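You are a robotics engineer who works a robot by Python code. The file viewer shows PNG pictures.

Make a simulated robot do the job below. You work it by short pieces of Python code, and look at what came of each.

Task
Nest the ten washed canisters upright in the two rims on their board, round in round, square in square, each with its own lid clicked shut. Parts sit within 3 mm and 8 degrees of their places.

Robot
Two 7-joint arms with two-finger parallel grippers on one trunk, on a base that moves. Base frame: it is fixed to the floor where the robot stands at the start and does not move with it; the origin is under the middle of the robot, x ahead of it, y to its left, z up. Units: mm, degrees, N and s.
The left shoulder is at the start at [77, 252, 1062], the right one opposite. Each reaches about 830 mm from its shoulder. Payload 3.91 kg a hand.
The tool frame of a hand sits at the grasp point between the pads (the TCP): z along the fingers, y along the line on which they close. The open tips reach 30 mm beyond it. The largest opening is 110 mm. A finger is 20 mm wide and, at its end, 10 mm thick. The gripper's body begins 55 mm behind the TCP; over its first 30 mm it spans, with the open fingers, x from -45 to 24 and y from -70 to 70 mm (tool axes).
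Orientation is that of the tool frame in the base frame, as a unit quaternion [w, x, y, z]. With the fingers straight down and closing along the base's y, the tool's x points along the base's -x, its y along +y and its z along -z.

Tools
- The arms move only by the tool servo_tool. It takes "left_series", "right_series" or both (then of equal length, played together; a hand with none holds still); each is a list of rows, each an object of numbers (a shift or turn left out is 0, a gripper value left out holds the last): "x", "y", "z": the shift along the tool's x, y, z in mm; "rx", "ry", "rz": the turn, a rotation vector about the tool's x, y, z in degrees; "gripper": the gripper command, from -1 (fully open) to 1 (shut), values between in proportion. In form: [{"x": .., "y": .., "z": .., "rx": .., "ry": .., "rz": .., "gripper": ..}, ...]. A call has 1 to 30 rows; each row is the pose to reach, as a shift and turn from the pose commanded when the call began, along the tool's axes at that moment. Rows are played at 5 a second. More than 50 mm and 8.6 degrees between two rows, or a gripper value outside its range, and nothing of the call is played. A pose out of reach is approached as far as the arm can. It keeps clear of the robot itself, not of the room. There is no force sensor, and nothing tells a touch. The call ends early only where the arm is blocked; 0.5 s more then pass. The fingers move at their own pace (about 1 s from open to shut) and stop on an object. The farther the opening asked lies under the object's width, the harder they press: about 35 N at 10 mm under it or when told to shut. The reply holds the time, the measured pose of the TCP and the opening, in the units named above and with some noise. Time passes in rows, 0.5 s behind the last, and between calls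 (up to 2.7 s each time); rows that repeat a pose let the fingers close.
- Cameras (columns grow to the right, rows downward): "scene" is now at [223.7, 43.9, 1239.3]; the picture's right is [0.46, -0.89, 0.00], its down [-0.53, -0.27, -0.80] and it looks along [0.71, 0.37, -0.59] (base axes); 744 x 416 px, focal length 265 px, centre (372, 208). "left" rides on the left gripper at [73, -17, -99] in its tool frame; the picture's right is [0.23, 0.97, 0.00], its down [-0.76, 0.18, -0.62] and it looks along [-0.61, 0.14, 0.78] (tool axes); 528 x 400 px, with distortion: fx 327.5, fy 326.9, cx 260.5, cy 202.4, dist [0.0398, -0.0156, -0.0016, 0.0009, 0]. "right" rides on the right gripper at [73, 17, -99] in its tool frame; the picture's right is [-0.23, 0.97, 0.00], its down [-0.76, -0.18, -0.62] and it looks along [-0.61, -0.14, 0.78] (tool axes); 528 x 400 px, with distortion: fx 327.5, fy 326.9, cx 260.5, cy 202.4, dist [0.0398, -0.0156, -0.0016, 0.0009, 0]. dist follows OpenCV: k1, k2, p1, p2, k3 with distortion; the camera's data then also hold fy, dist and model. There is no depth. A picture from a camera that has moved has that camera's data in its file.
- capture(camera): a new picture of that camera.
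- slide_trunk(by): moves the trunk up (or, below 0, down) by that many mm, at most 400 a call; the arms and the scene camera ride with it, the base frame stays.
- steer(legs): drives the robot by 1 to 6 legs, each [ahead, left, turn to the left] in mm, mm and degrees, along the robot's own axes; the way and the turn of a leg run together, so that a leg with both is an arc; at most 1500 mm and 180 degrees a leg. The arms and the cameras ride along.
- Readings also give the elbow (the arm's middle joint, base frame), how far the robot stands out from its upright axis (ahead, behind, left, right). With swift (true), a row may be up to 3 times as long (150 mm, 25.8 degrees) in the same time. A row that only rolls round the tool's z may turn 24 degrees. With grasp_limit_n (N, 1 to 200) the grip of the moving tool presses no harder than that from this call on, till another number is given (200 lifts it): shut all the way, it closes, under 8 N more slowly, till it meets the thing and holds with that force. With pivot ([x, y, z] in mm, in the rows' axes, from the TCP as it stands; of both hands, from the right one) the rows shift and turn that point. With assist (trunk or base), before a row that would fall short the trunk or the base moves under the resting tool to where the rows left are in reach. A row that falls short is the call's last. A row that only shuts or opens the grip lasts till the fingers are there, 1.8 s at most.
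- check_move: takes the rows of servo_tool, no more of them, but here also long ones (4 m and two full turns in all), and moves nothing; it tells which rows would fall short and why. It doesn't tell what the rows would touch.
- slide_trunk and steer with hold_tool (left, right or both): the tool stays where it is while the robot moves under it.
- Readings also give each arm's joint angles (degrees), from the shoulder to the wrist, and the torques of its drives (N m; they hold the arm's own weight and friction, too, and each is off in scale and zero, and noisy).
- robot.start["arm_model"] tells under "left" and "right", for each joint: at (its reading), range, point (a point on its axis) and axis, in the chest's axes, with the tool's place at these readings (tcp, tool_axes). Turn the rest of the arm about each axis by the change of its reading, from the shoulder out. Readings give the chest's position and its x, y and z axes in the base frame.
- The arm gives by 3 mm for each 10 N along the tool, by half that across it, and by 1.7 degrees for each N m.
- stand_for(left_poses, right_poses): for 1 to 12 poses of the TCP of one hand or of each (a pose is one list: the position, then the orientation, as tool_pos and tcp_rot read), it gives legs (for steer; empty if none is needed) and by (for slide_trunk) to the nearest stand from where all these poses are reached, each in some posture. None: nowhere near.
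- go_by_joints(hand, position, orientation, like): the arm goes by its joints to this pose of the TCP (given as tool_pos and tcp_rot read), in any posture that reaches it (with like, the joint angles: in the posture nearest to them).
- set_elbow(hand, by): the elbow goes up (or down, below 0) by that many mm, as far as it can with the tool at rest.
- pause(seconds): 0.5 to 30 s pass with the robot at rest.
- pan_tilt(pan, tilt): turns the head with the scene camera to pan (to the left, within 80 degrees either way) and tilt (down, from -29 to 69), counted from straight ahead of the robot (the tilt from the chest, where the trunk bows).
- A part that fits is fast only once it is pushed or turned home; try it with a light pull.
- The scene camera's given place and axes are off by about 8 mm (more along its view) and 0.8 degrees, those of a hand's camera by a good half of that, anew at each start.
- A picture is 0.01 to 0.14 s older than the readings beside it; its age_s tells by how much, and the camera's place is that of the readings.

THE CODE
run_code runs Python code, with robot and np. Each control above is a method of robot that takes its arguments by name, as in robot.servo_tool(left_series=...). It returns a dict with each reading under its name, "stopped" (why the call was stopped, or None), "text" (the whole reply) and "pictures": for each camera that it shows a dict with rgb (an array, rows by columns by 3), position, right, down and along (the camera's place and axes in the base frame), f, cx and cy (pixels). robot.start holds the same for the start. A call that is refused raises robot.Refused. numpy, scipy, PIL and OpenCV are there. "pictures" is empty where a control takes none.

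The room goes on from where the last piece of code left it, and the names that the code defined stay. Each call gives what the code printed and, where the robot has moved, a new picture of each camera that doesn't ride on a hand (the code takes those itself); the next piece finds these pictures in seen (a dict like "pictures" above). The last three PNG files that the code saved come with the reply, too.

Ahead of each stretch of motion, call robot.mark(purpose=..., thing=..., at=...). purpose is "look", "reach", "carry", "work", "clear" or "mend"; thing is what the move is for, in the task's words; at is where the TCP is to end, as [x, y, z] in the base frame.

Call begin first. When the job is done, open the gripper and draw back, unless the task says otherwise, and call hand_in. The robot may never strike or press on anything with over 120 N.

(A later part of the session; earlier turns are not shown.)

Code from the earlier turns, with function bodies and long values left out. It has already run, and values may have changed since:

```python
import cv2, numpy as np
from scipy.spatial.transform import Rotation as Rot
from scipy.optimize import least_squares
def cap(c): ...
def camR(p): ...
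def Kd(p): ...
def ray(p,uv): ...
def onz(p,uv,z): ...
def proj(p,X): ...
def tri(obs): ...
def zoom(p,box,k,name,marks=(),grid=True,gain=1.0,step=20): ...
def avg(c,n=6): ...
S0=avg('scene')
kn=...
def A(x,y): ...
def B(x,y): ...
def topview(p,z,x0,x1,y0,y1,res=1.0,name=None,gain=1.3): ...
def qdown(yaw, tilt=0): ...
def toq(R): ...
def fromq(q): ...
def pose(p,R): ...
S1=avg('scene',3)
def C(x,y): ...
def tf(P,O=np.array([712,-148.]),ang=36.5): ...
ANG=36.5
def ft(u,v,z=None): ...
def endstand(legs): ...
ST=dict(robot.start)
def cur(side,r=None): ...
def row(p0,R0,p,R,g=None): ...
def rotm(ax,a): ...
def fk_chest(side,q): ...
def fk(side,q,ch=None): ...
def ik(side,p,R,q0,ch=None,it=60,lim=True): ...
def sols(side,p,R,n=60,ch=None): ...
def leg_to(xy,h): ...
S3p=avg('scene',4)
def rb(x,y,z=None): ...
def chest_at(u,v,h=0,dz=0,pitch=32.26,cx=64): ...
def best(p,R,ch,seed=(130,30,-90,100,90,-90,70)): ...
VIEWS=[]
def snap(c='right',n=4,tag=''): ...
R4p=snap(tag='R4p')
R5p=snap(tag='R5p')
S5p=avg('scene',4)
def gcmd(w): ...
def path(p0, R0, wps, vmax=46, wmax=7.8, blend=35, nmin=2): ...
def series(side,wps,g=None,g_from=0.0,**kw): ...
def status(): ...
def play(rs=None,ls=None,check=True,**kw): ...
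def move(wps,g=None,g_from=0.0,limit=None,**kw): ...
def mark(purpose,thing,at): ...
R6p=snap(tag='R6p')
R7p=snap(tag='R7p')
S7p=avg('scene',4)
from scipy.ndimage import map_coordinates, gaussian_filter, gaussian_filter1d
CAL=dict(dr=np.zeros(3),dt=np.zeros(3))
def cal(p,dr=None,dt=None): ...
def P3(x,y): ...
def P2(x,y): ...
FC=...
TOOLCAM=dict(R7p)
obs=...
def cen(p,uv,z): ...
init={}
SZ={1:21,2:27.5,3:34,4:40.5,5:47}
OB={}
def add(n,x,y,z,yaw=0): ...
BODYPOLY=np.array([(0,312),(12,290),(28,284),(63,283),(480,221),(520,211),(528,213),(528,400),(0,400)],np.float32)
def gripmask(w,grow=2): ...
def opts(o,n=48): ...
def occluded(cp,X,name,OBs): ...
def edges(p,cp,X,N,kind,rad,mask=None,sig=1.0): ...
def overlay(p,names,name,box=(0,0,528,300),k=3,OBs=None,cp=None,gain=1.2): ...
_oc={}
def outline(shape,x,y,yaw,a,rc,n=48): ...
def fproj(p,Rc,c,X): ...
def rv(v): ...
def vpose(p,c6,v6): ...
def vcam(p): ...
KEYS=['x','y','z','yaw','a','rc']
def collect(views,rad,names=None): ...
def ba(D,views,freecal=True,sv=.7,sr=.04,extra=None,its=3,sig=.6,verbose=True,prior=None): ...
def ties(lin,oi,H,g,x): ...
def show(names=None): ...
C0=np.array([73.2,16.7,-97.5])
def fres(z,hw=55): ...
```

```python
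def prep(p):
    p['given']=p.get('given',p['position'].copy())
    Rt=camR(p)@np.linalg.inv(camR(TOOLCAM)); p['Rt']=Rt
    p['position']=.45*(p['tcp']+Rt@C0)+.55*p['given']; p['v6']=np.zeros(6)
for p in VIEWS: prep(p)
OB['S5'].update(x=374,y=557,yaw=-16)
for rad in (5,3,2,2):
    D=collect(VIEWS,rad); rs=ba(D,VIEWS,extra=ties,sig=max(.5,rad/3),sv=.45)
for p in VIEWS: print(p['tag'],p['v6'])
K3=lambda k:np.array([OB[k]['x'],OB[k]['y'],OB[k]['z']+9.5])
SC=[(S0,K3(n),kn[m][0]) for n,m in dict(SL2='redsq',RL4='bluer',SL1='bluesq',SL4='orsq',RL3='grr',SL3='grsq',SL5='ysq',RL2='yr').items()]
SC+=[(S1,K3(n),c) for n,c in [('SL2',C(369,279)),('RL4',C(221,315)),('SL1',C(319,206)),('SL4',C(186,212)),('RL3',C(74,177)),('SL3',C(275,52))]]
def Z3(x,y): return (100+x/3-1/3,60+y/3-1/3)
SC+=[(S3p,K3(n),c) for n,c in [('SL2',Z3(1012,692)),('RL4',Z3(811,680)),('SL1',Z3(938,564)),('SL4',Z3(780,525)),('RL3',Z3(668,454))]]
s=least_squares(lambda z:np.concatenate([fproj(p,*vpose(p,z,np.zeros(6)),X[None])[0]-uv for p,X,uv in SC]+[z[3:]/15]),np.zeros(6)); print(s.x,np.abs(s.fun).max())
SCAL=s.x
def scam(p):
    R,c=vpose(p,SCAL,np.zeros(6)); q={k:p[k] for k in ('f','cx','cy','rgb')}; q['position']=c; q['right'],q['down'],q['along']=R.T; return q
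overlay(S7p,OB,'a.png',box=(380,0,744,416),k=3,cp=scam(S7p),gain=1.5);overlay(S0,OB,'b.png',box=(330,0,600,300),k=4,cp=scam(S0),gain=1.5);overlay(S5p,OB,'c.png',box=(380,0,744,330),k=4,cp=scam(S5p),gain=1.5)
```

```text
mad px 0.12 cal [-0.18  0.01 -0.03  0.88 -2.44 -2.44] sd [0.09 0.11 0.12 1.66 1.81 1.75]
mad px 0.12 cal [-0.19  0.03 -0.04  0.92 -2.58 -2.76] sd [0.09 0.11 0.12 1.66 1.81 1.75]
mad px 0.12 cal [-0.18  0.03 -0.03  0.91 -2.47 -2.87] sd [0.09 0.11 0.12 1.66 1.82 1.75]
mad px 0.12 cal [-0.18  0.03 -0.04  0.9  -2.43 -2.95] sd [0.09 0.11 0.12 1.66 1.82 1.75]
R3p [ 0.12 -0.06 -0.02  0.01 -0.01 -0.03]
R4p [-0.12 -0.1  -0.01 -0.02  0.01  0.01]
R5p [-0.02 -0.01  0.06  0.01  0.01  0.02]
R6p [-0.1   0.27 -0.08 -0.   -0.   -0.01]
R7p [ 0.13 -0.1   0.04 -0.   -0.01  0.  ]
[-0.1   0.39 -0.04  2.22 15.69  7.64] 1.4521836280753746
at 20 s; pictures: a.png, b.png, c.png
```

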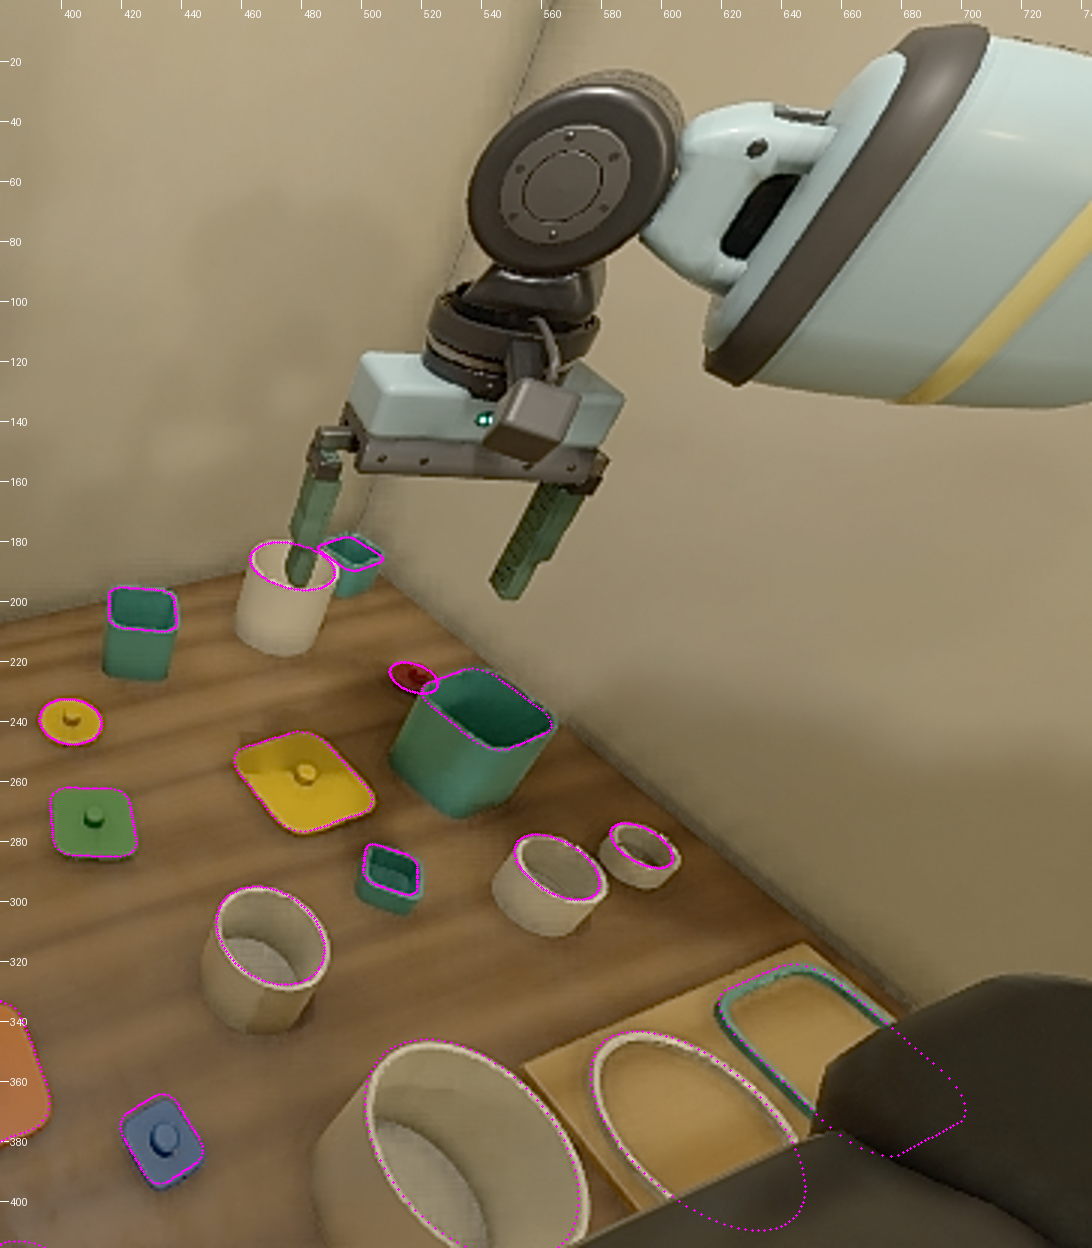

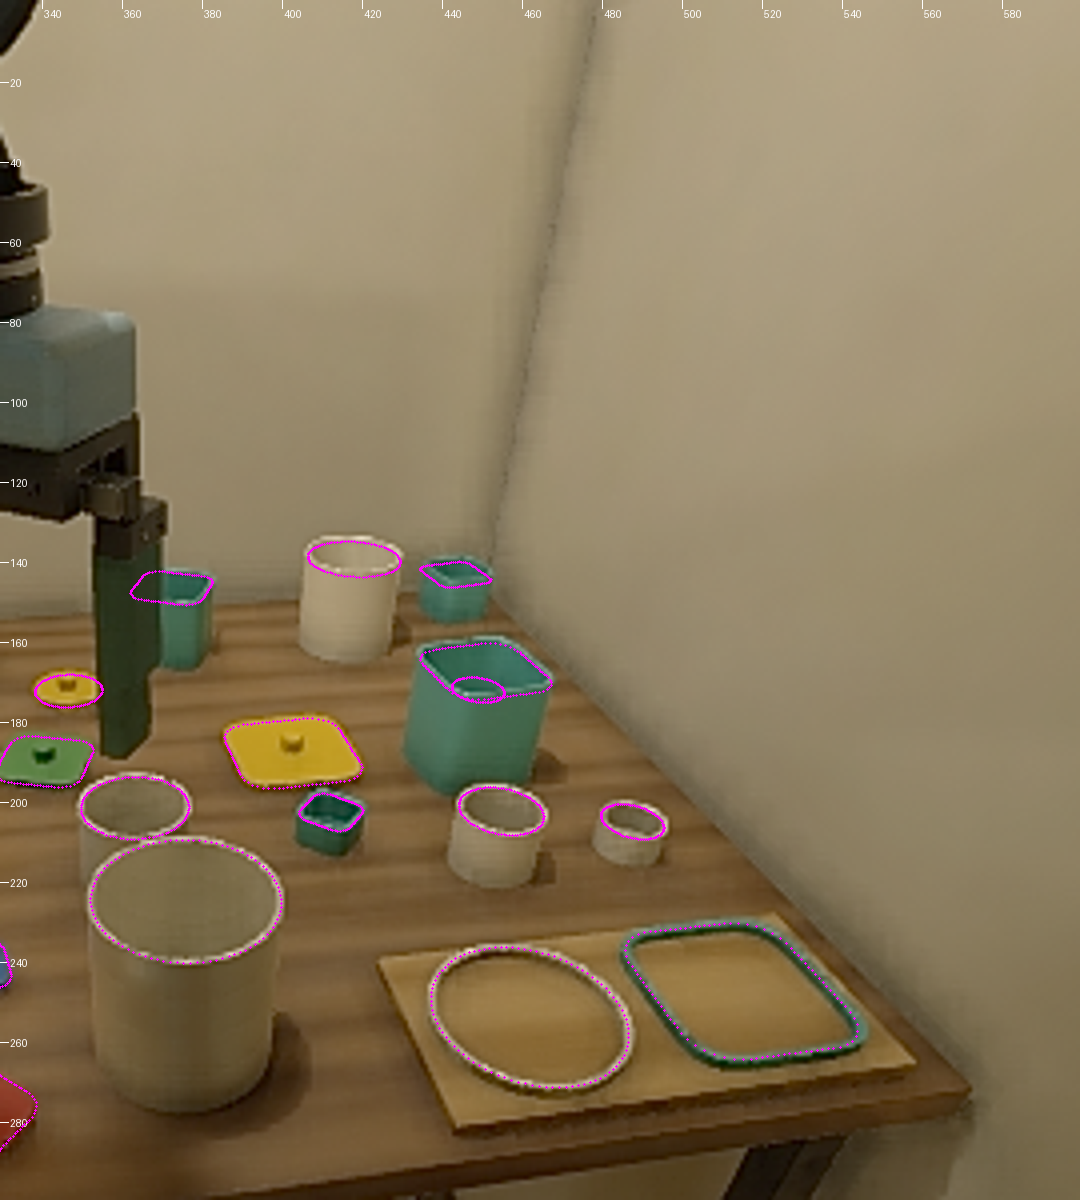

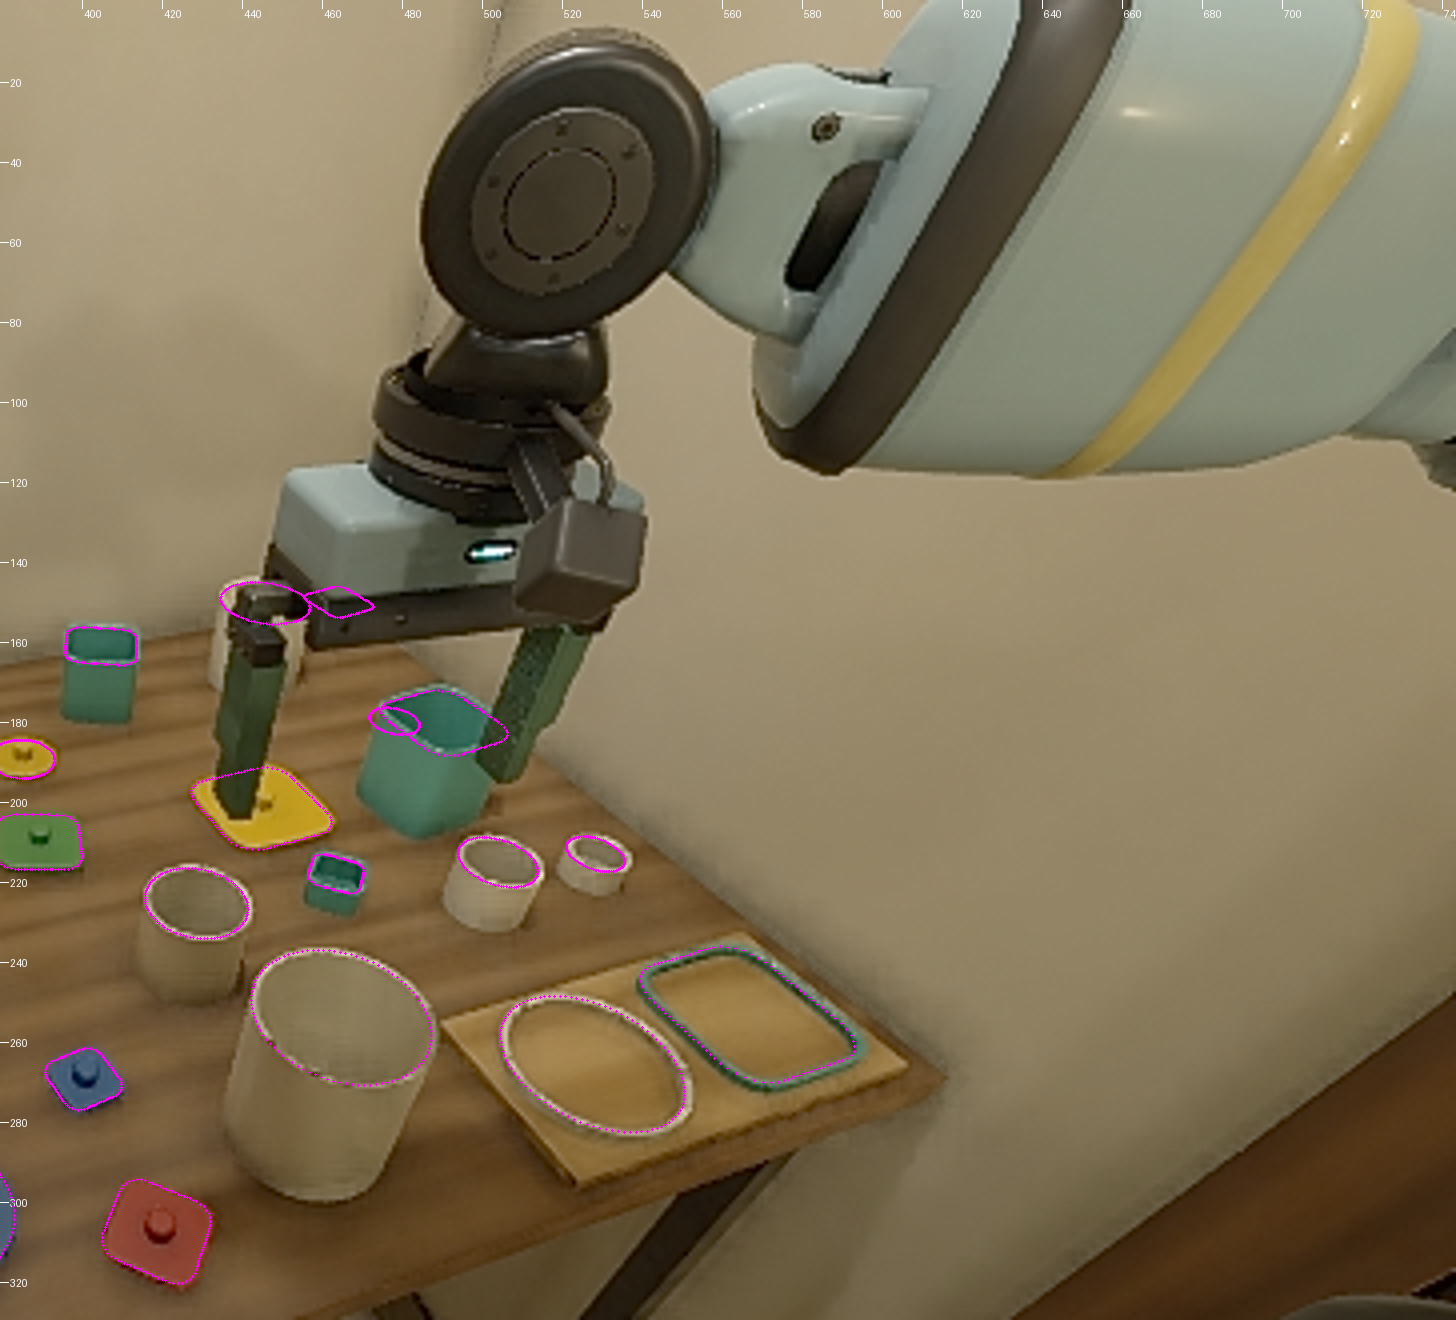

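```python
def corner_pts(p,guess):
    out=[];g=p['rgb'].astype(float).mean(2)
    for (x,y) in guess:
        xs=np.arange(int(x)-5,int(x)+6); pr=g[y,xs]; i=np.argmax(-pr[1:-1]+.5*(pr[:-2]+pr[2:]))+1; out.append((xs[i],y))
    return np.array(out,float)
L=[]
for p,(a,b) in [(S0,((478,3),(453,132))),(S7p,((565,2),(549,39))),(S7p,((537,74),(531,90))),(S5p,((505,2),(501,18)))]:
    ys=np.arange(a[1],b[1]); c=corner_pts(p,zip(np.interp(ys,[a[1],b[1]],[a[0],b[0]]),ys)); cp=scam(p); v=ray(cp,c)
    az=np.median(np.arctan2(v[:,1],v[:,0])); L.append((cp['position'][:2],az)); print(cp['position'],np.degrees(az),np.degrees(np.std(np.arctan2(v[:,1],v[:,0]))))
A_=np.array([[-np.sin(a),np.cos(a)] for o,a in L]); b_=np.array([n@o for n,(o,a) in zip(A_,L)])
X=np.linalg.lstsq(A_,b_,rcond=None)[0]; print('room corner',X,tf(X),A_@X-b_)
for uv in [P3(0,335),P3(330,583),P3(440,680),P3(600,790),P3(970,720),P3(1080,672),P3(1480,490),P3(1584,440)]: print(tf(onz(vcam(R7p),uv,789)[0]))
print('front corner',tf(onz(vcam(R6p),P3(27,437),789)[0]))
# table height from canister feet
for nm,p,uv in [('R5',R4p,P3(455,231)),('R3',R5p,P3(828,359)),('R2',R6p,P3(660,522)),('R3',R6p,P3(1150,212))]:
    o=OB[nm];zs=np.arange(775,800,.25); d=[np.hypot(*(onz(vcam(p),uv,z)[0,:2]-[o['x'],o['y']]))-(o['a']+1.4) for z in zs]; print(nm,zs[np.argmin(np.abs(d))])
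show()
```

```text
[ 221.91   40.48 1222.14] 9.478580606870112 0.10474238099462649
[ 378.36  394.26 1323.47] -11.761743187608225 0.050461482389737154
[ 378.36  394.26 1323.47] -11.765721760735454 0.17361995510796122
[ 166.26  287.28 1325.57] -3.9835304270370817 0.14929501596355335
room corner [1251.72  212.21] [648.12 -31.48] [-0.19 -0.2  -0.14  0.52]
[216.82 -31.1 ]
[372.52 -30.09]
[446.6  -37.37]
[559.9  -30.72]
[638.73 169.49]
[642.25 232.71]
[648.11 421.84]
[647.95 462.45]
front corner [ 10.03 -28.53]
R5 790.5
R3 792.25
R2 791.75
R3 794.75
SL1    [565.44 339.77 798.16  44.61  19.44   9.43] uv [172. 479.] [1.89 1.84 1.74 0.92 0.12 0.67]
SL2    [480.98 279.89 798.21  -7.88  25.38  11.86] uv [ 69. 481.] [1.76 1.72 1.74 0.79 0.14 0.79]
SL3    [771.06 422.77 798.24  17.36  32.37  15.41] uv [387. 424.] [2.14 2.11 1.74 0.84 0.19 1.03]
SL4    [564.64 452.91 798.25  36.37  38.91  18.16] uv [239. 571.] [2.09 2.05 1.74 0.53 0.17 0.76]
SL5    [867.28 264.96 798.24  38.3   45.52  21.38] uv [370. 240.] [1.97 1.94 1.74 0.43 0.16 0.72]
RL1    [1028.55  164.24  798.11   -0.29   21.18    8.82] uv [440.  63.] [ 2.14  2.07  1.78 15.    0.21  3.  ]
RL2    [870.97 463.3  798.11   0.45  27.53  11.55] uv [491. 397.] [ 2.3   2.28  1.77 15.    0.18  3.  ]
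RL3    [613.6  564.03 798.11   0.5   33.91  14.28] uv [344. 631.] [ 2.35  2.33  1.76 15.    0.23  3.  ]
RL4    [454.24 393.4  798.13  -5.92  40.25  17.01] uv [115. 589.] [ 1.95  1.91  1.75 15.    0.14  3.  ]
R5     [575.52 210.69 893.86  -1.19  45.85  18.24] uv [104. 370.] [ 1.72  1.62  1.75 15.    0.14  3.  ]
R3     [680.3  296.32 854.09  -1.76  32.64  12.78] uv [239. 376.] [ 1.94  1.83  1.78 15.    0.13  3.  ]
R2     [808.43 101.56 834.25   1.68  26.19  10.05] uv [226. 143.] [ 1.69  1.68  1.76 15.    0.11  3.  ]
R1     [865.96  24.87 814.48  -0.02  19.61   7.32] uv [227.  47.] [ 1.68  1.71  1.81 15.    0.11  3.  ]
S1     [785.91 205.53 813.45  -6.48  18.09   9.12] uv [270. 240.] [1.81 1.78 1.78 1.13 0.13 0.77]
ringR  [664.25  49.44 809.76  14.    50.88  22.  ] uv [ 79. 187.] [ 1.58  1.52  1.85 15.    0.17  3.  ]
ringS  [736.85 -48.43 809.78  36.32  49.07  24.17] uv [79. 65.] [1.6  1.58 1.87 0.63 0.24 1.31]
S4     [918.88 145.67 871.73  41.99  38.06  18.93] uv [341. 113.] [3.54 2.92 5.16 0.86 0.71 1.17]
S3     [980.05 423.8  854.08  11.04  30.96  14.55] uv [556. 300.] [2.82 2.53 2.55 1.34 0.43 1.43]
R4     [1070.48  294.7   871.73   -0.07   39.29   15.51] uv [551. 143.] [ 6.16  2.3   5.15 15.    1.26  3.  ]
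S5     [374.   557.   891.   -16.    45.5   18.24] uv [148. 768.] 
RL5    [549.9  699.93 793.     0.    47.    19.74] uv [374. 778.] 
S2     [1172.    227.    833.     45.     26.     10.05] uv [593.  28.]
at 20 s; pictures: none, as the robot has not moved
```

```python
def chest2(u,v,h): return chest_at(u,v,h,98,24.3,39)
def report(TG,cfg):
    print('      ',list(cfg))
    for k,(u,v,z0,z1,yw) in TG.items():
        s=k.ljust(6)
        for c in cfg:
            ch=chest2(*c); s+=' |'
            for z in (z0,z1):
                b=best(ft(u,v,z),qdown(yw),ch)
                s+=' ---------------' if b is None else ' %3d/%3d/%3d/%4d'%(b[0],b[1][3],tf(fk('right',b[1],ch)[2][3])[1],b[1][6])
        print(s)
TG={'RL1':(440,63,830,930,-53.5),'R1':(227,47,850,930,-53.5),'R2':(226,143,855,930,-30),'RL2':(491,397,830,930,0),'R3':(239,376,875,950,0),'RL3':(344,631,830,920,30),'R4':(551,143,895,990,10)}
report(TG,[(-130,640,10),(-110,650,12),(-110,570,22)])
```

```text
[(-130, 640, 10), (-110, 650, 12), (-110, 570, 22)]
RL1    |  45/ 54/126/  83  34/ 61/113/  86 |  47/ 60/123/  83  33/ 67/111/  86 |  52/ 83/ 49/  99  43/ 88/ 45/  99
R1     |  38/100/ 70/  91  33/104/ 71/  91 |  33/101/ 87/  87  27/105/ 89/  87 |  22/117/ 59/  96  11/121/ 56/  94
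R2     |  39/117/ 69/  88  34/121/ 70/  86 |  33/119/ 88/  86  27/123/ 89/  82 |  23/133/ 46/ 104  13/137/ 41/  93
RL2    |  43/ 76/227/  77  37/ 82/217/  78 |  43/ 84/215/  80  37/ 90/205/  81 |  43/ 95/169/  94  36/100/158/  94
R3     |  38/137/102/ 108  30/141/ 97/ 107 |  38/142/103/ 108 --------------- | --------------- ---------------
RL3    |  40/ 99/338/  92  39/104/337/  93 |  40/106/336/  97  38/111/334/  97 |  40/105/336/ 106  38/110/334/ 107
R4     |  35/ 20/242/  12  28/ 27/226/  15 |  37/ 40/200/  21  29/ 43/194/  22 |  38/ 68/102/  39  26/ 70/ 97/  40
at 20 s; pictures: none, as the robot has not moved
```

```python
def snap(n=4,tag='',objs=None):
    p=avg('right',n); p['tag']=tag; p['cam']='right'
    p['tcp']=np.array(ST['right_tool_pos'],float); p['q']=list(ST['right_tcp_rot']); p['width']=ST['right_width']; p['base']=list(ST['robot x, y, heading'])
    prep(p); p['objs']=list(LIVE if objs is None else objs); VIEWS.append(p); return p
LIVE=[k for k in OB]
def oxy(k,z): return np.array([OB[k]['x'],OB[k]['y'],z])
def drive(u,v,h):
    lg=leg_to(ft(u,v),ANG+h); r=robot.steer(legs=[lg]); ST.update(r); print('base',tf(np.array(ST['robot x, y, heading'][:2])),ST['robot x, y, heading'][2]-ANG); status()
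    if r['stopped']: print(r['text'])
mark('reach','lid of the smallest round canister',oxy('RL1',832))
drive(-132,650,10)
V1=snap(tag='V1')
move([(oxy('RL1',950)+np.r_[ft(0,12)-ft(0,0),0],qdown(-53.5))],g=gcmd(36))
V2=snap(tag='V2')
overlay(V1,OB,'a.png');overlay(V2,OB,'b.png')
```

```text
base [-131.45  645.62] 9.700000000000003
t 21.3 tcp [ 825.7  366.8 1069.9] uv [398. 346.] yaw 22.8 zax [  -0.3   -0.7 -100. ] w 109.9 elbow v 151 z 1236 q [145.2, 65.1, -112.5, 102.2, 103.6, -93.4, 58.6] stopped None
t 24.1 tcp [1020.1  176.2  951. ] uv [441.  77.] yaw -53.3 zax [  -0.2    0.1 -100. ] w 35.6 elbow v 128 z 1184 q [130.0, 72.9, -118.7, 60.6, 100.9, -80.7, 85.5] stopped None
at 24 s; pictures: scene, a.png, b.png
```

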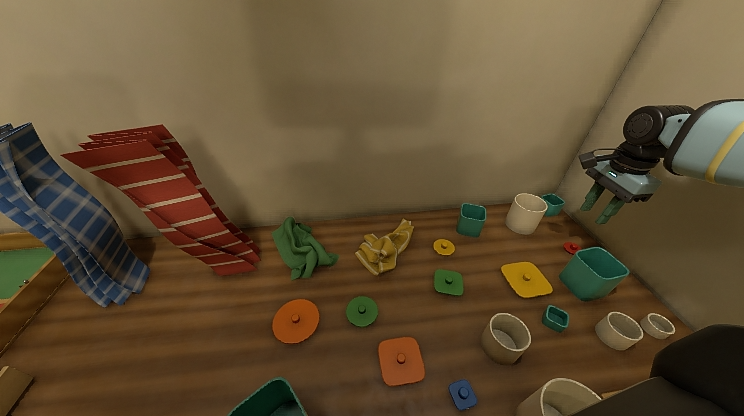

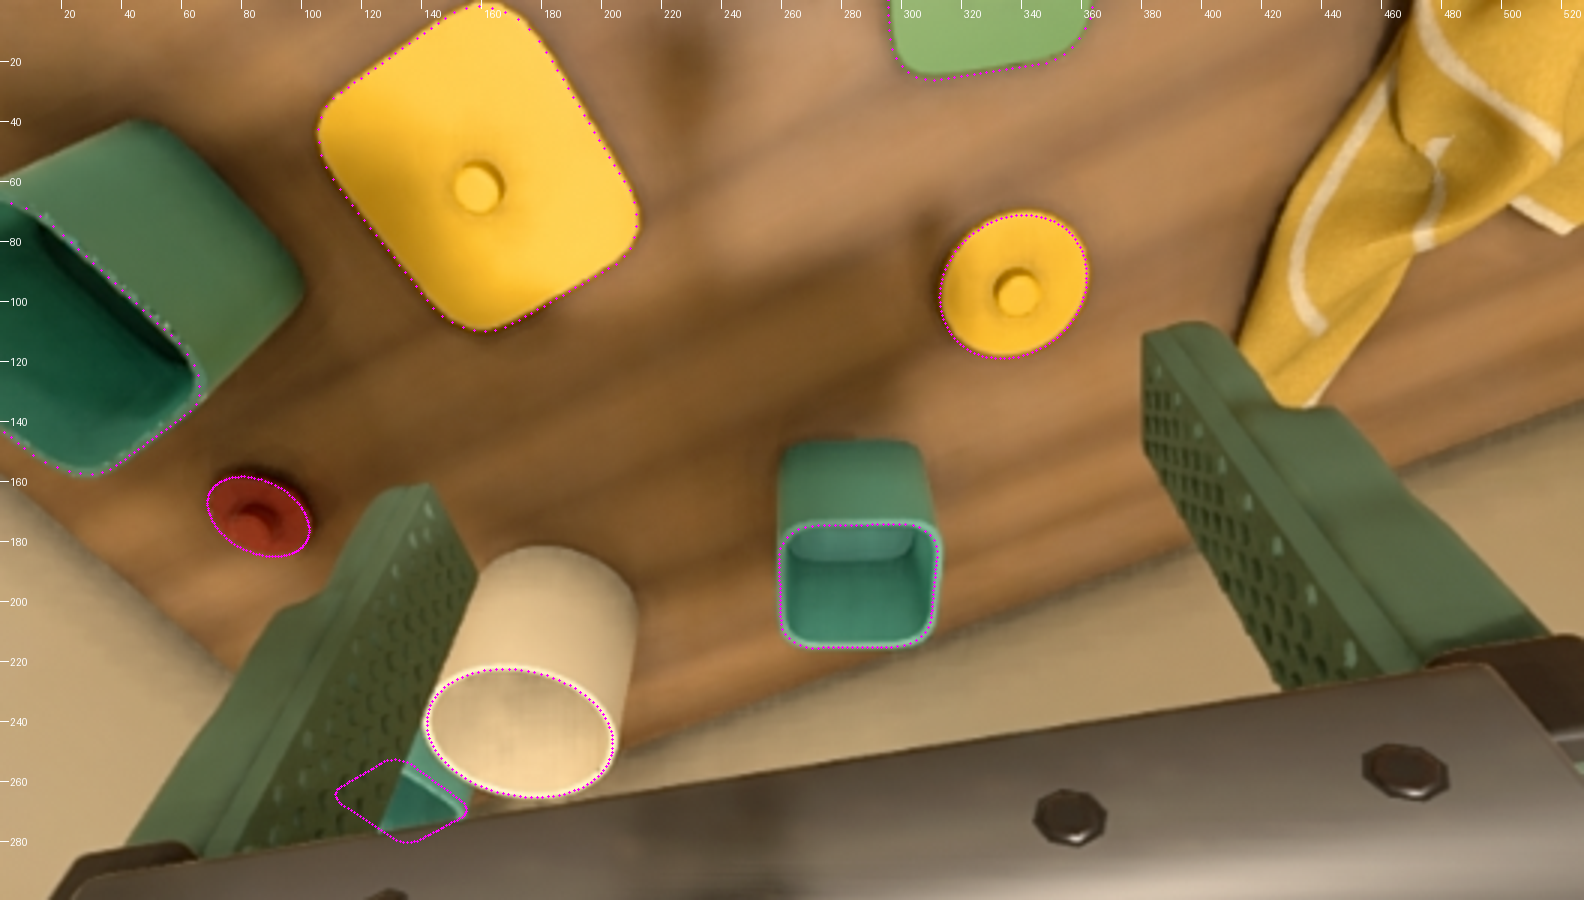

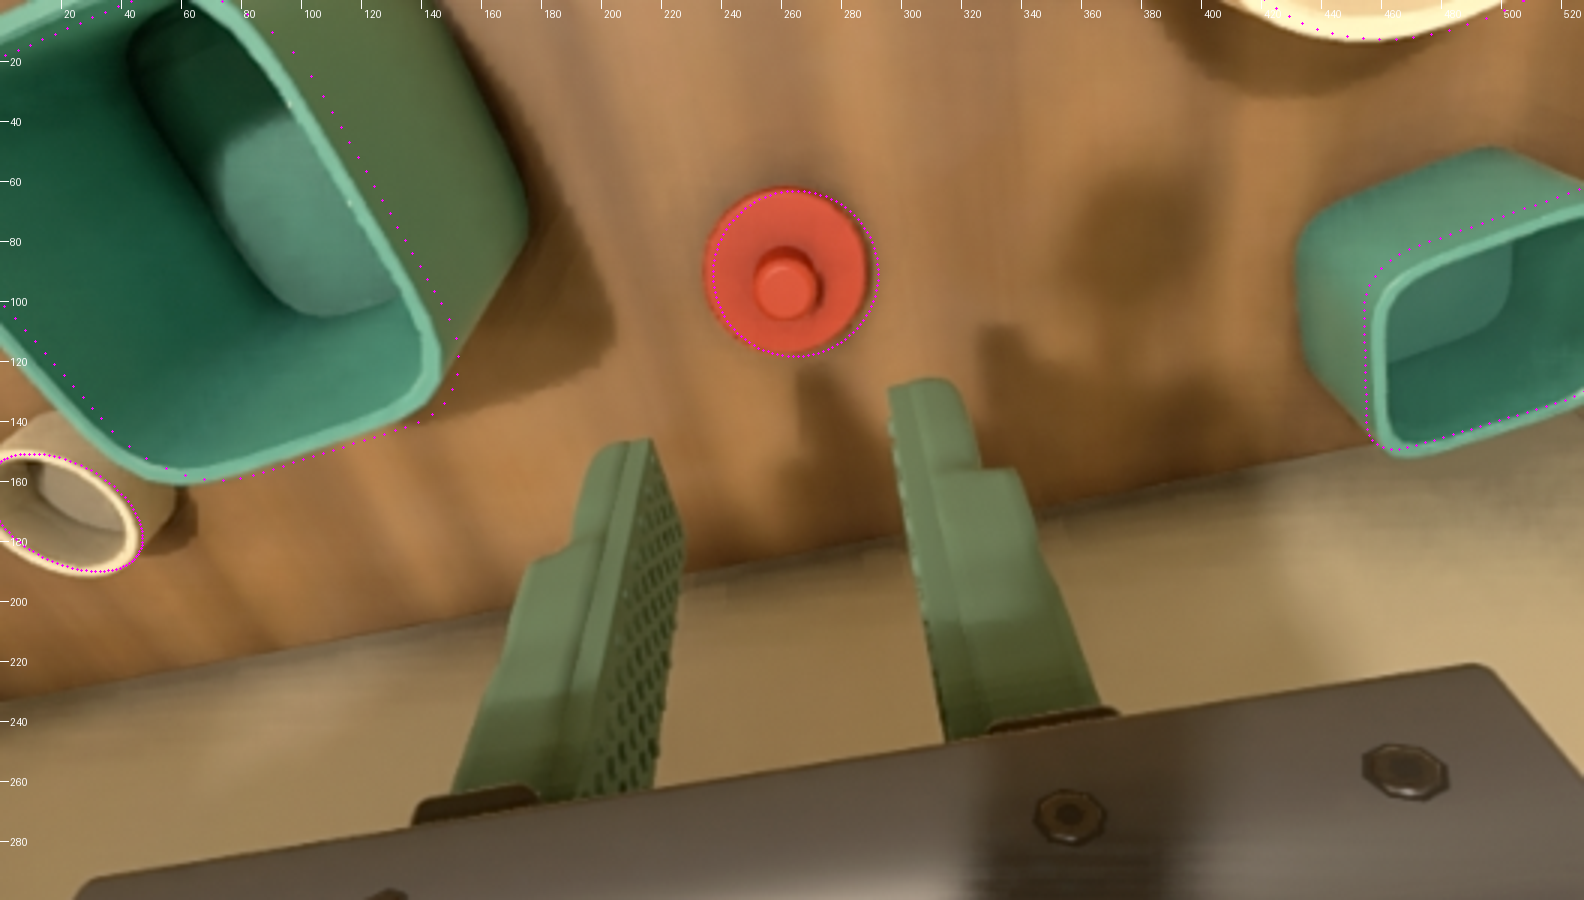

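```python
OB['S2'].update(a=24.6,rc=11,yaw=42,y=228.5,x=1173.5,z=834); OB['S4']['z']=874; OB['R4']['z']=874
def ties(lin,oi,H,g,x):
    L=[k for k in oi if OB[k]['kind']=='lid' and '@' not in k]
    for a,b in zip(L,L[1:]): lin([oi[a]+2,oi[b]+2],[1,-1],0,.2)
    for sh in 'RS':
        for i in range(1,5):
            a,b=sh+str(i),sh+str(i+1)
            if a in oi and b in oi: lin([oi[b]+2,oi[a]+2],[1,-1],20,.4); lin([oi[b]+4,oi[a]+4],[1,-1],6.5,.2)
    for i in '12345':
        if 'R'+i in oi and 'S'+i in oi: lin([oi['R'+i]+2,oi['S'+i]+2],[1,-1],0,2)
    if 'ringR' in oi and 'ringS' in oi: lin([oi['ringR']+2,oi['ringS']+2],[1,-1],0,.3)
V1['objs']=[k for k in V1['objs'] if k!='S2']
for rad in (8,6,4,3,2,2):
    D=collect(VIEWS,rad); rs=ba(D,VIEWS,extra=ties,sig=max(.5,rad/3),sv=.45)
for p in VIEWS: print(p['tag'],p['v6'])
print('BA cam in tool',C0+camR(TOOLCAM)@CAL['dt']); show()
overlay(V2,OB,'a.png'); zoom(V2,(180,110,340,210),9,'b.png',step=10,gain=1.3)
```

```text
mad px 0.13 cal [-0.15  0.07 -0.16  1.72 -3.85 -3.86] sd [0.07 0.07 0.08 0.76 1.17 1.4 ]
mad px 0.13 cal [-0.15  0.08 -0.15  1.6  -3.76 -3.95] sd [0.07 0.07 0.08 0.76 1.17 1.4 ]
mad px 0.13 cal [-0.15  0.1  -0.14  1.53 -3.69 -4.05] sd [0.07 0.07 0.08 0.77 1.17 1.4 ]
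mad px 0.12 cal [-0.15  0.1  -0.14  1.5  -3.61 -4.16] sd [0.07 0.07 0.08 0.77 1.17 1.4 ]
mad px 0.12 cal [-0.15  0.11 -0.13  1.47 -3.58 -4.25] sd [0.07 0.07 0.08 0.77 1.17 1.4 ]
mad px 0.12 cal [-0.15  0.11 -0.13  1.47 -3.54 -4.32] sd [0.07 0.07 0.08 0.77 1.17 1.4 ]
R3p [ 0.21 -0.09  0.12  0.01 -0.02 -0.03]
R4p [-0.01 -0.11 -0.02 -0.02 -0.    0.01]
R5p [0.04 0.12 0.09 0.01 0.01 0.03]
R6p [-0.18  0.12 -0.   -0.01 -0.01 -0.01]
R7p [-0.33 -0.06 -0.03 -0.01  0.02  0.04]
V1 [ 0.14  0.05  0.09  0.   -0.02 -0.03]
V2 [ 0.13 -0.04 -0.26  0.02 -0.02 -0.01]
BA cam in tool [ 78.18  19.37 -98.67]
SL1    [563.03 339.87 799.25  44.74  19.4    9.42] uv [170. 481.] [0.77 0.74 1.63 0.91 0.11 0.67]
SL2    [478.86 279.93 799.31  -7.76  25.34  11.83] uv [ 67. 483.] [0.74 0.73 1.63 0.78 0.13 0.79]
SL3    [767.84 423.08 799.35  17.56  32.22  15.47] uv [385. 426.] [0.85 0.82 1.63 0.7  0.17 0.82]
SL4    [561.98 452.79 799.33  36.5   38.83  18.12] uv [237. 572.] [0.91 0.87 1.63 0.52 0.15 0.76]
SL5    [864.43 265.88 799.3   38.47  45.38  21.29] uv [369. 242.] [0.68 0.68 1.63 0.34 0.12 0.58]
RL1    [1025.48  166.27  799.2     8.91   21.16    8.82] uv [439.  66.] [ 0.72  0.72  1.64 15.    0.1   3.  ]
RL2    [867.54 463.77 799.2    0.5   27.4   11.55] uv [489. 399.] [ 0.9   0.92  1.64 15.    0.12  3.  ]
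RL3    [610.58 563.77 799.2    0.52  33.83  14.28] uv [342. 632.] [ 1.07  1.08  1.63 15.    0.22  3.  ]
RL4    [451.93 393.18 799.22  -5.76  40.18  17.01] uv [113. 590.] [ 0.86  0.85  1.63 15.    0.11  3.  ]
R5     [573.33 211.09 894.91  -4.34  45.73  18.24] uv [102. 371.] [ 0.67  0.61  1.63 14.99  0.1   3.  ]
R3     [677.84 296.79 854.98  -2.79  32.58  12.78] uv [237. 378.] [ 0.74  0.67  1.63 15.    0.1   3.  ]
R2     [806.25 102.61 835.07  -4.46  26.13  10.05] uv [225. 145.] [ 0.55  0.56  1.62 15.    0.09  3.  ]
R1     [863.98  26.05 815.18   3.82  19.58   7.32] uv [226.  50.] [ 0.53  0.54  1.62 15.    0.09  3.  ]
S1     [783.47 206.38 814.4   -6.34  18.01   8.92] uv [268. 242.] [0.63 0.61 1.64 1.1  0.12 0.73]
ringR  [662.32  50.31 810.78  13.89  50.78  22.  ] uv [ 78. 189.] [ 0.63  0.6   1.73 15.    0.15  3.  ]
ringS  [735.   -47.24 810.8   36.47  48.98  24.03] uv [78. 67.] [0.74 0.74 1.75 0.62 0.23 1.3 ]
S4     [915.01 148.07 874.71  42.39  37.51  18.91] uv [339. 117.] [0.6  0.59 1.62 0.44 0.12 0.63]
S3     [976.81 424.86 854.6   11.11  30.96  14.95] uv [554. 303.] [0.96 0.95 1.64 0.78 0.13 0.83]
R4     [1064.61  296.05  874.91   -2.77   39.1    15.51] uv [548. 147.] [ 1.02  0.88  1.64 14.98  0.14  3.  ]
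S5     [374.   557.   891.   -16.    45.5   18.24] uv [148. 768.] 
RL5    [549.9  699.93 793.     0.    47.    19.74] uv [374. 778.] 
S2     [1174.69  228.35  834.47   46.22   24.41   13.51] uv [596.  27.] [1.01 0.93 1.64 0.98 0.13 0.93]
at 24 s; pictures: a.png, b.png
```

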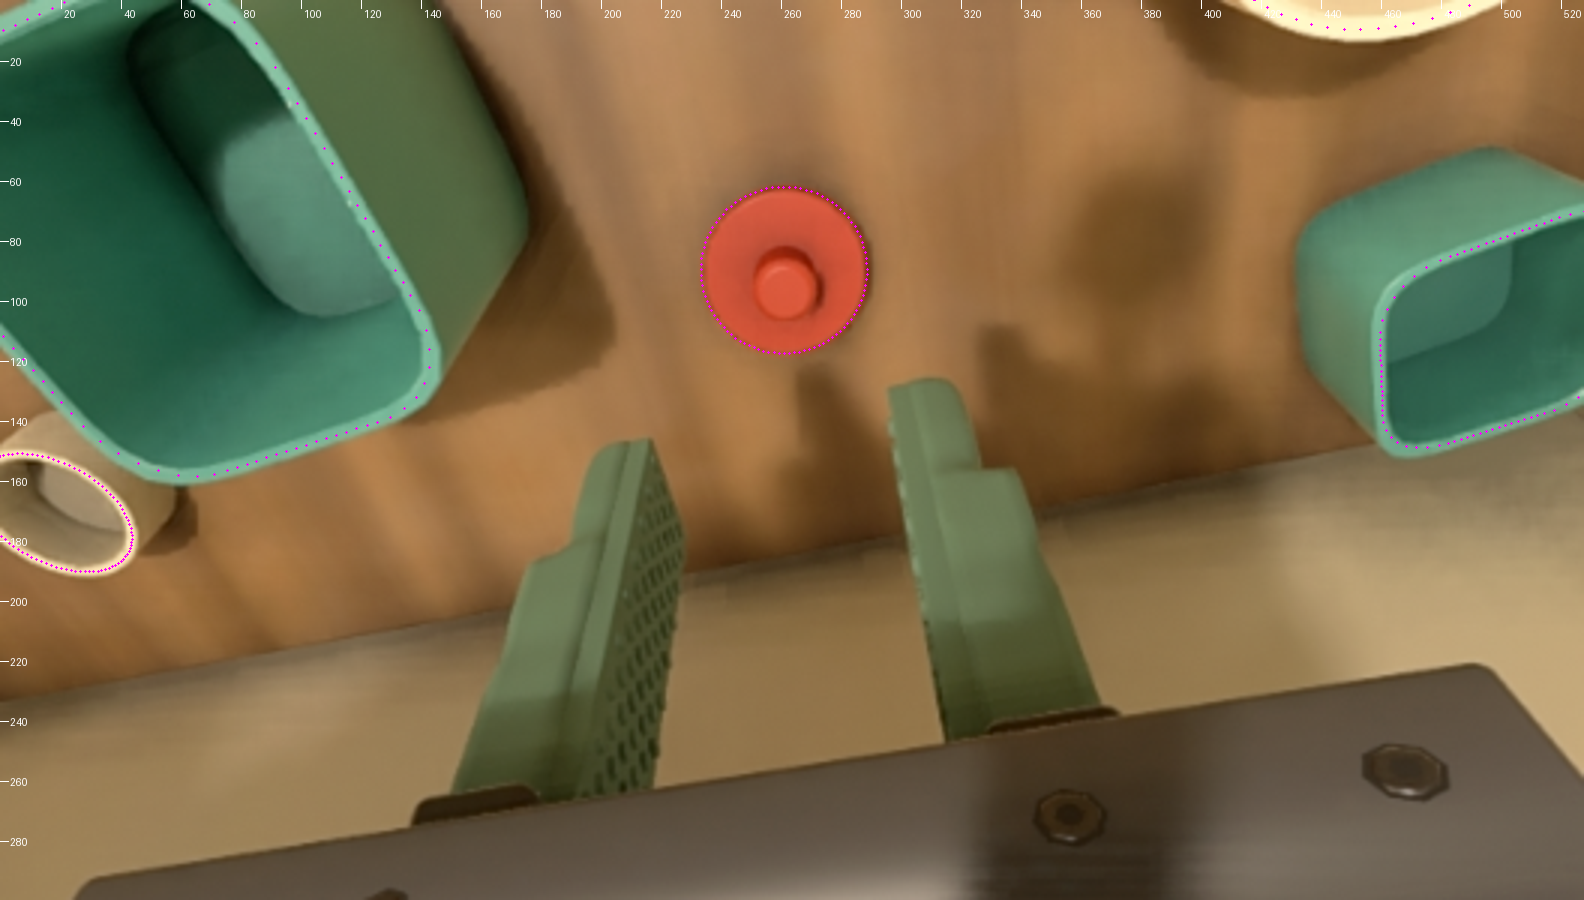

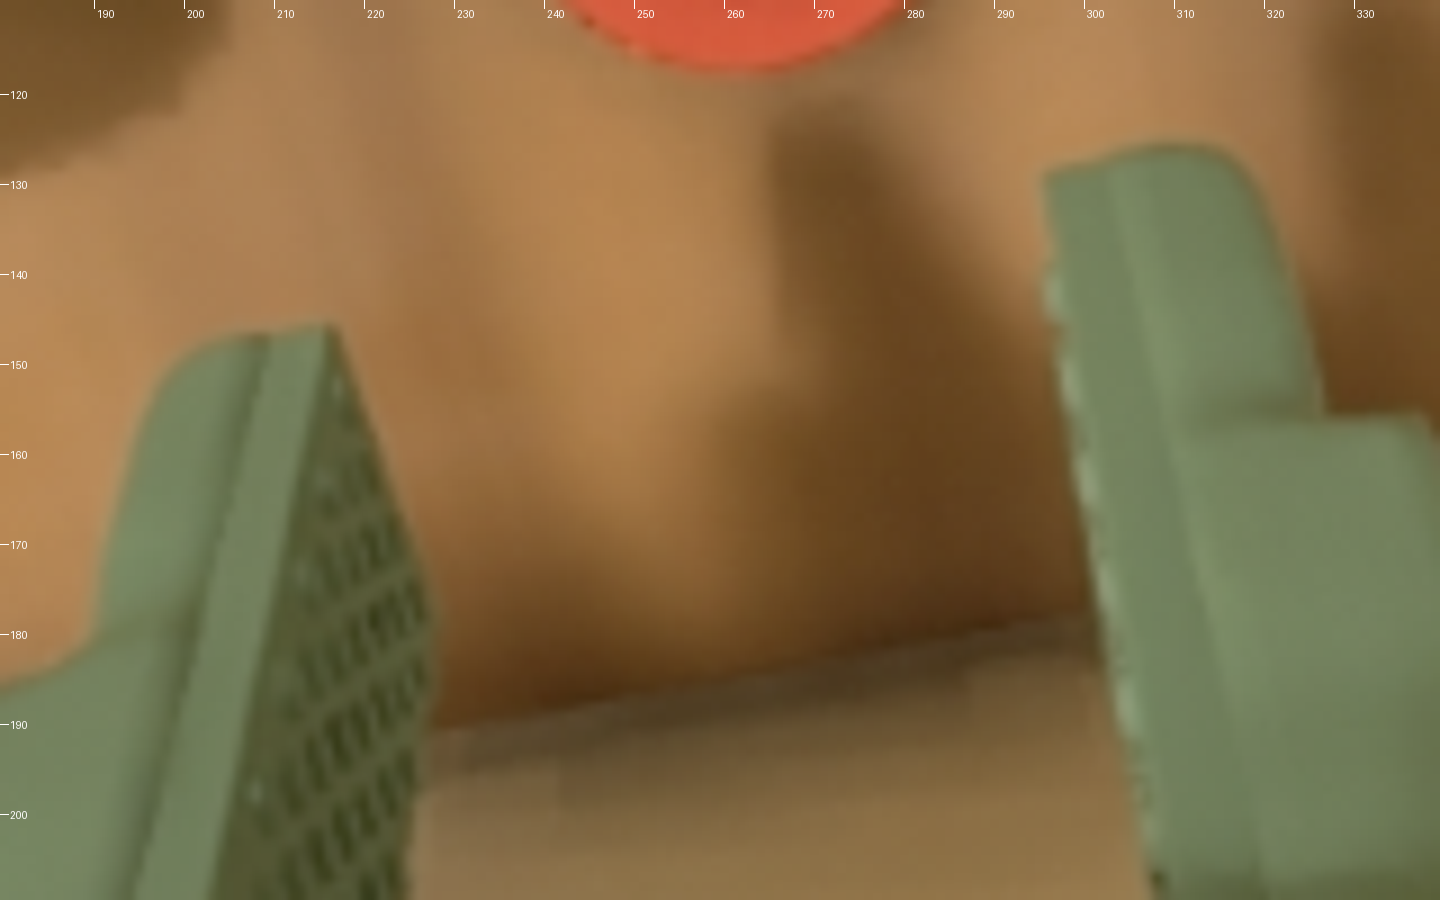

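```python
FP=[((142.6,160.2),-1,109.9),((380.2,110.8),1,109.9),((216.7,145.3),-1,35.6),((295.2,128.6),1,35.6)]
def fres(z):
    R,c=vpose(TOOLCAM,np.r_[CAL['dr'],z[:3]],np.zeros(6))
    return np.concatenate([fproj(TOOLCAM,R,c,np.array([[10,s*(w/2+z[3]),30.]]))[0]-uv for uv,s,w in FP])
s=least_squares(fres,[0,0,0,0]); print(s.x,s.fun,'cam in tool',C0+camR(TOOLCAM)@s.x[:3])
tc=vcam(TOOLCAM); tc['position']=C0+camR(TOOLCAM)@s.x[:3]
# far corners on the pad planes
for uv,y in [((159.3,190.3),-55),((380.3,150),55),((228.3,178),-17.8),((142.6,160.2),-55),((380.2,110.8),55),((427,229.5),55),((461,224),55),((125,277),-55),((76,285),-55)]:
    v=ray(tc,uv)[0]; print(uv,tc['position']+v*(y-tc['position'][1])/v[1])
# knob: top circle of RL1 in V2
o=dict(OB['RL1']); 
for z in (8,10,12):
    c=onz(vcam(V2),[P3(785,290),P3(754,290),P3(816,290),P3(785,260),P3(785,320)],o['z']+z); print(z,c[0,:2]-[o['x'],o['y']],np.linalg.norm(c[1]-c[2]),np.linalg.norm(c[3]-c[4]))
for k,ob in obs.items():
    if k in OB: print(k,tri([(vcam(p),uv) for p,uv in ob])[0]-[OB[k]['x'],OB[k]['y'],OB[k]['z']])
```

```text
[  0.3    1.19 -10.52   0.75] [ 0.16  0.11  0.07 -0.19 -0.15 -0.09 -0.08  0.18] cam in tool [  78.62   18.27 -106.46]
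(159.3, 190.3) [ -8.02 -55.    29.2 ]
(380.3, 150) [-8.03 55.   27.16]
(228.3, 178) [ -7.42 -17.8   27.47]
(142.6, 160.2) [ 10.77 -55.    28.61]
(380.2, 110.8) [11.16 55.   27.54]
(427, 229.5) [ -7.2   55.   -26.85]
(461, 224) [ 11.8   55.   -44.37]
(125, 277) [ -8.53 -55.   -25.91]
(76, 285) [ 10.56 -55.   -43.65]
8 [ 0.73 -0.78] 15.485995318468962 15.126513287794497
10 [ 0.43 -0.09] 15.358316235494774 15.001798065720296
12 [0.13 0.6 ] 15.230637152520575 14.877082843646093
SL2 [-2.27 -0.33 12.53]
RL4 [0.44 1.02 4.12]
SL1 [-0.94 -0.25 10.04]
SL4 [-0.18  0.14  8.64]
RL3 [-0.42 -0.61 10.47]
SL3 [2.11 0.75 7.98]
SL5 [0.7  0.4  8.08]
at 24 s; pictures: none, as the robot has not moved
```

```python
_ties=ties
def ties2(lin,oi,H,g,x):
    _ties(lin,oi,H,g,x); Rc=camR(TOOLCAM)
    for j,(t,sd) in enumerate([(78.6,.6),(18.3,.3),(-106.3,.4)]): lin([3,4,5],Rc[j],t-C0[j],sd)
for rad in (2,2):
    D=collect(VIEWS,rad); rs=ba(D,VIEWS,extra=ties2,sig=.6,sv=.45,its=4)
print('BA cam in tool',C0+camR(TOOLCAM)@CAL['dt']); show()
def hand(p):
    # best estimate of the tool pose belonging to view p
    v=p.get('v6',np.zeros(6)); R=rv(v[3:])@p['Rt']; return p['position']+v[:3]-p['Rt']@C0, Rot.from_matrix(R)
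print(hand(V2)[0],V2['tcp'])
def gripmask(w,grow=2):
    m=np.zeros((400,528),np.uint8); cv2.fillPoly(m,[BODYPOLY.astype(np.int32)],1)
    tc=vcam(TOOLCAM)
    for s in (-1,1):
        for (z0,z1,t) in ((-55,30.5,11),(-55,12,16.5)):
            X=np.array([(x,s*(w/2+y),z) for x in (-10.5,11) for y in (0,t) for z in (z0,z1)])
            cv2.fillConvexPoly(m,cv2.convexHull(proj(tc,X).astype(np.float32)).astype(np.int32),1)
    return cv2.dilate(m,np.ones((2*grow+1,2*grow+1),np.uint8))
def go(p,wps,g=None,g_from=0.,limit=None,hold=0,**kw):
    # move from the pose fitted for view p (the last picture), to the waypoints
    p0,R0=hand(p) if p is not None else cur('right')
    rs=[row(p0,R0,q,R,(g if (g is not None and s>=g_from) else None)) for q,R,s in path(p0,R0,wps,**kw)]
    return play(rs+[rs[-1]]*hold,**({} if limit is None else {'grasp_limit_n':limit}))
go(V2,[(oxy('RL1',OB['RL1']['z']+30+24),qdown(-53.5))],g=gcmd(30),vmax=30)
V3=snap(tag='V3')
overlay(V3,OB,'a.png')
```

```text
mad px 0.12 cal [-0.09  0.17 -0.12  0.55  0.93 -9.97] sd [0.06 0.06 0.07 0.29 0.44 0.42]
mad px 0.12 cal [ -0.13   0.16  -0.13   0.49   1.09 -10.22] sd [0.06 0.06 0.07 0.29 0.44 0.42]
BA cam in tool [  78.47   18.43 -106.17]
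SL1    [562.94 339.18 806.98  44.77  19.4    9.42] uv [170. 480.] [0.56 0.51 0.71 0.92 0.11 0.68]
SL2    [478.85 279.25 807.02  -7.72  25.31  11.83] uv [ 67. 482.] [0.52 0.52 0.71 0.8  0.13 0.8 ]
SL3    [767.54 422.42 807.06  17.58  32.2   15.47] uv [384. 425.] [0.67 0.56 0.71 0.71 0.17 0.83]
SL4    [561.86 452.07 807.04  36.51  38.82  18.1 ] uv [236. 572.] [0.68 0.64 0.71 0.52 0.15 0.76]
SL5    [864.08 265.38 807.01  38.49  45.33  21.26] uv [368. 242.] [0.55 0.46 0.71 0.34 0.11 0.58]
RL1    [1024.91  166.    806.92    8.86   21.13    8.82] uv [438.  66.] [ 0.57  0.55  0.76 15.    0.1   3.  ]
RL2    [867.14 463.13 806.93   0.46  27.39  11.55] uv [488. 399.] [ 0.72  0.64  0.75 15.    0.11  3.  ]
RL3    [610.4  563.06 806.93   0.34  33.83  14.28] uv [341. 632.] [ 0.85  0.87  0.74 15.    0.22  3.  ]
RL4    [451.89 392.44 806.94  -5.62  40.15  17.01] uv [112. 589.] [ 0.61  0.62  0.72 15.    0.11  3.  ]
R5     [573.39 210.44 902.45   1.47  45.53  18.24] uv [102. 371.] [0.47 0.38 0.66 7.05 0.24 3.  ]
R3     [677.75 296.16 862.56  -3.29  32.55  12.78] uv [237. 377.] [ 0.57  0.44  0.67 14.95  0.1   3.  ]
R2     [806.07 102.18 842.61  -2.46  26.1   10.05] uv [224. 145.] [ 0.48  0.42  0.67 14.94  0.09  3.  ]
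R1     [863.7   25.79 822.75   4.4   19.55   7.32] uv [225.  49.] [ 0.48  0.47  0.68 14.97  0.08  3.  ]
S1     [783.21 205.87 822.1   -6.32  18.     8.94] uv [268. 242.] [0.52 0.43 0.69 1.11 0.11 0.74]
ringR  [662.32  49.83 818.32  14.71  50.75  22.  ] uv [ 78. 189.] [ 0.56  0.51  0.93 14.99  0.14  3.  ]
ringS  [734.95 -47.53 818.33  36.53  48.9   23.72] uv [78. 67.] [0.72 0.72 0.98 0.63 0.23 1.33]
S4     [914.58 147.77 882.44  42.4   37.46  19.02] uv [339. 117.] [0.48 0.46 0.6  0.45 0.11 0.64]
S3     [976.32 424.21 862.32  11.13  30.93  14.94] uv [553. 303.] [0.83 0.63 0.67 0.78 0.12 0.83]
R4     [1064.06  295.56  882.47    0.76   39.01   15.51] uv [547. 147.] [ 0.91  0.63  0.69 14.12  0.17  3.  ]
S5     [374.   557.   891.   -16.    45.5   18.24] uv [148. 768.] 
RL5    [549.9  699.93 793.     0.    47.    19.74] uv [374. 778.] 
S2     [1174.02  228.09  842.18   46.25   24.39   13.52] uv [595.  28.] [0.86 0.7  0.69 0.98 0.13 0.94]
[1020.28  174.8   950.82] [1020.1  176.2  951. ]
t 25.6 tcp [1026.9  166.9  860.4] uv [440.  66.] yaw -53.8 zax [   0.2   -0.5 -100. ] w 29.4 elbow v 138 z 1150 q [114.7, 69.2, -117.4, 53.6, 106.6, -69.0, 81.5] stopped None
at 26 s; pictures: scene, a.png
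```

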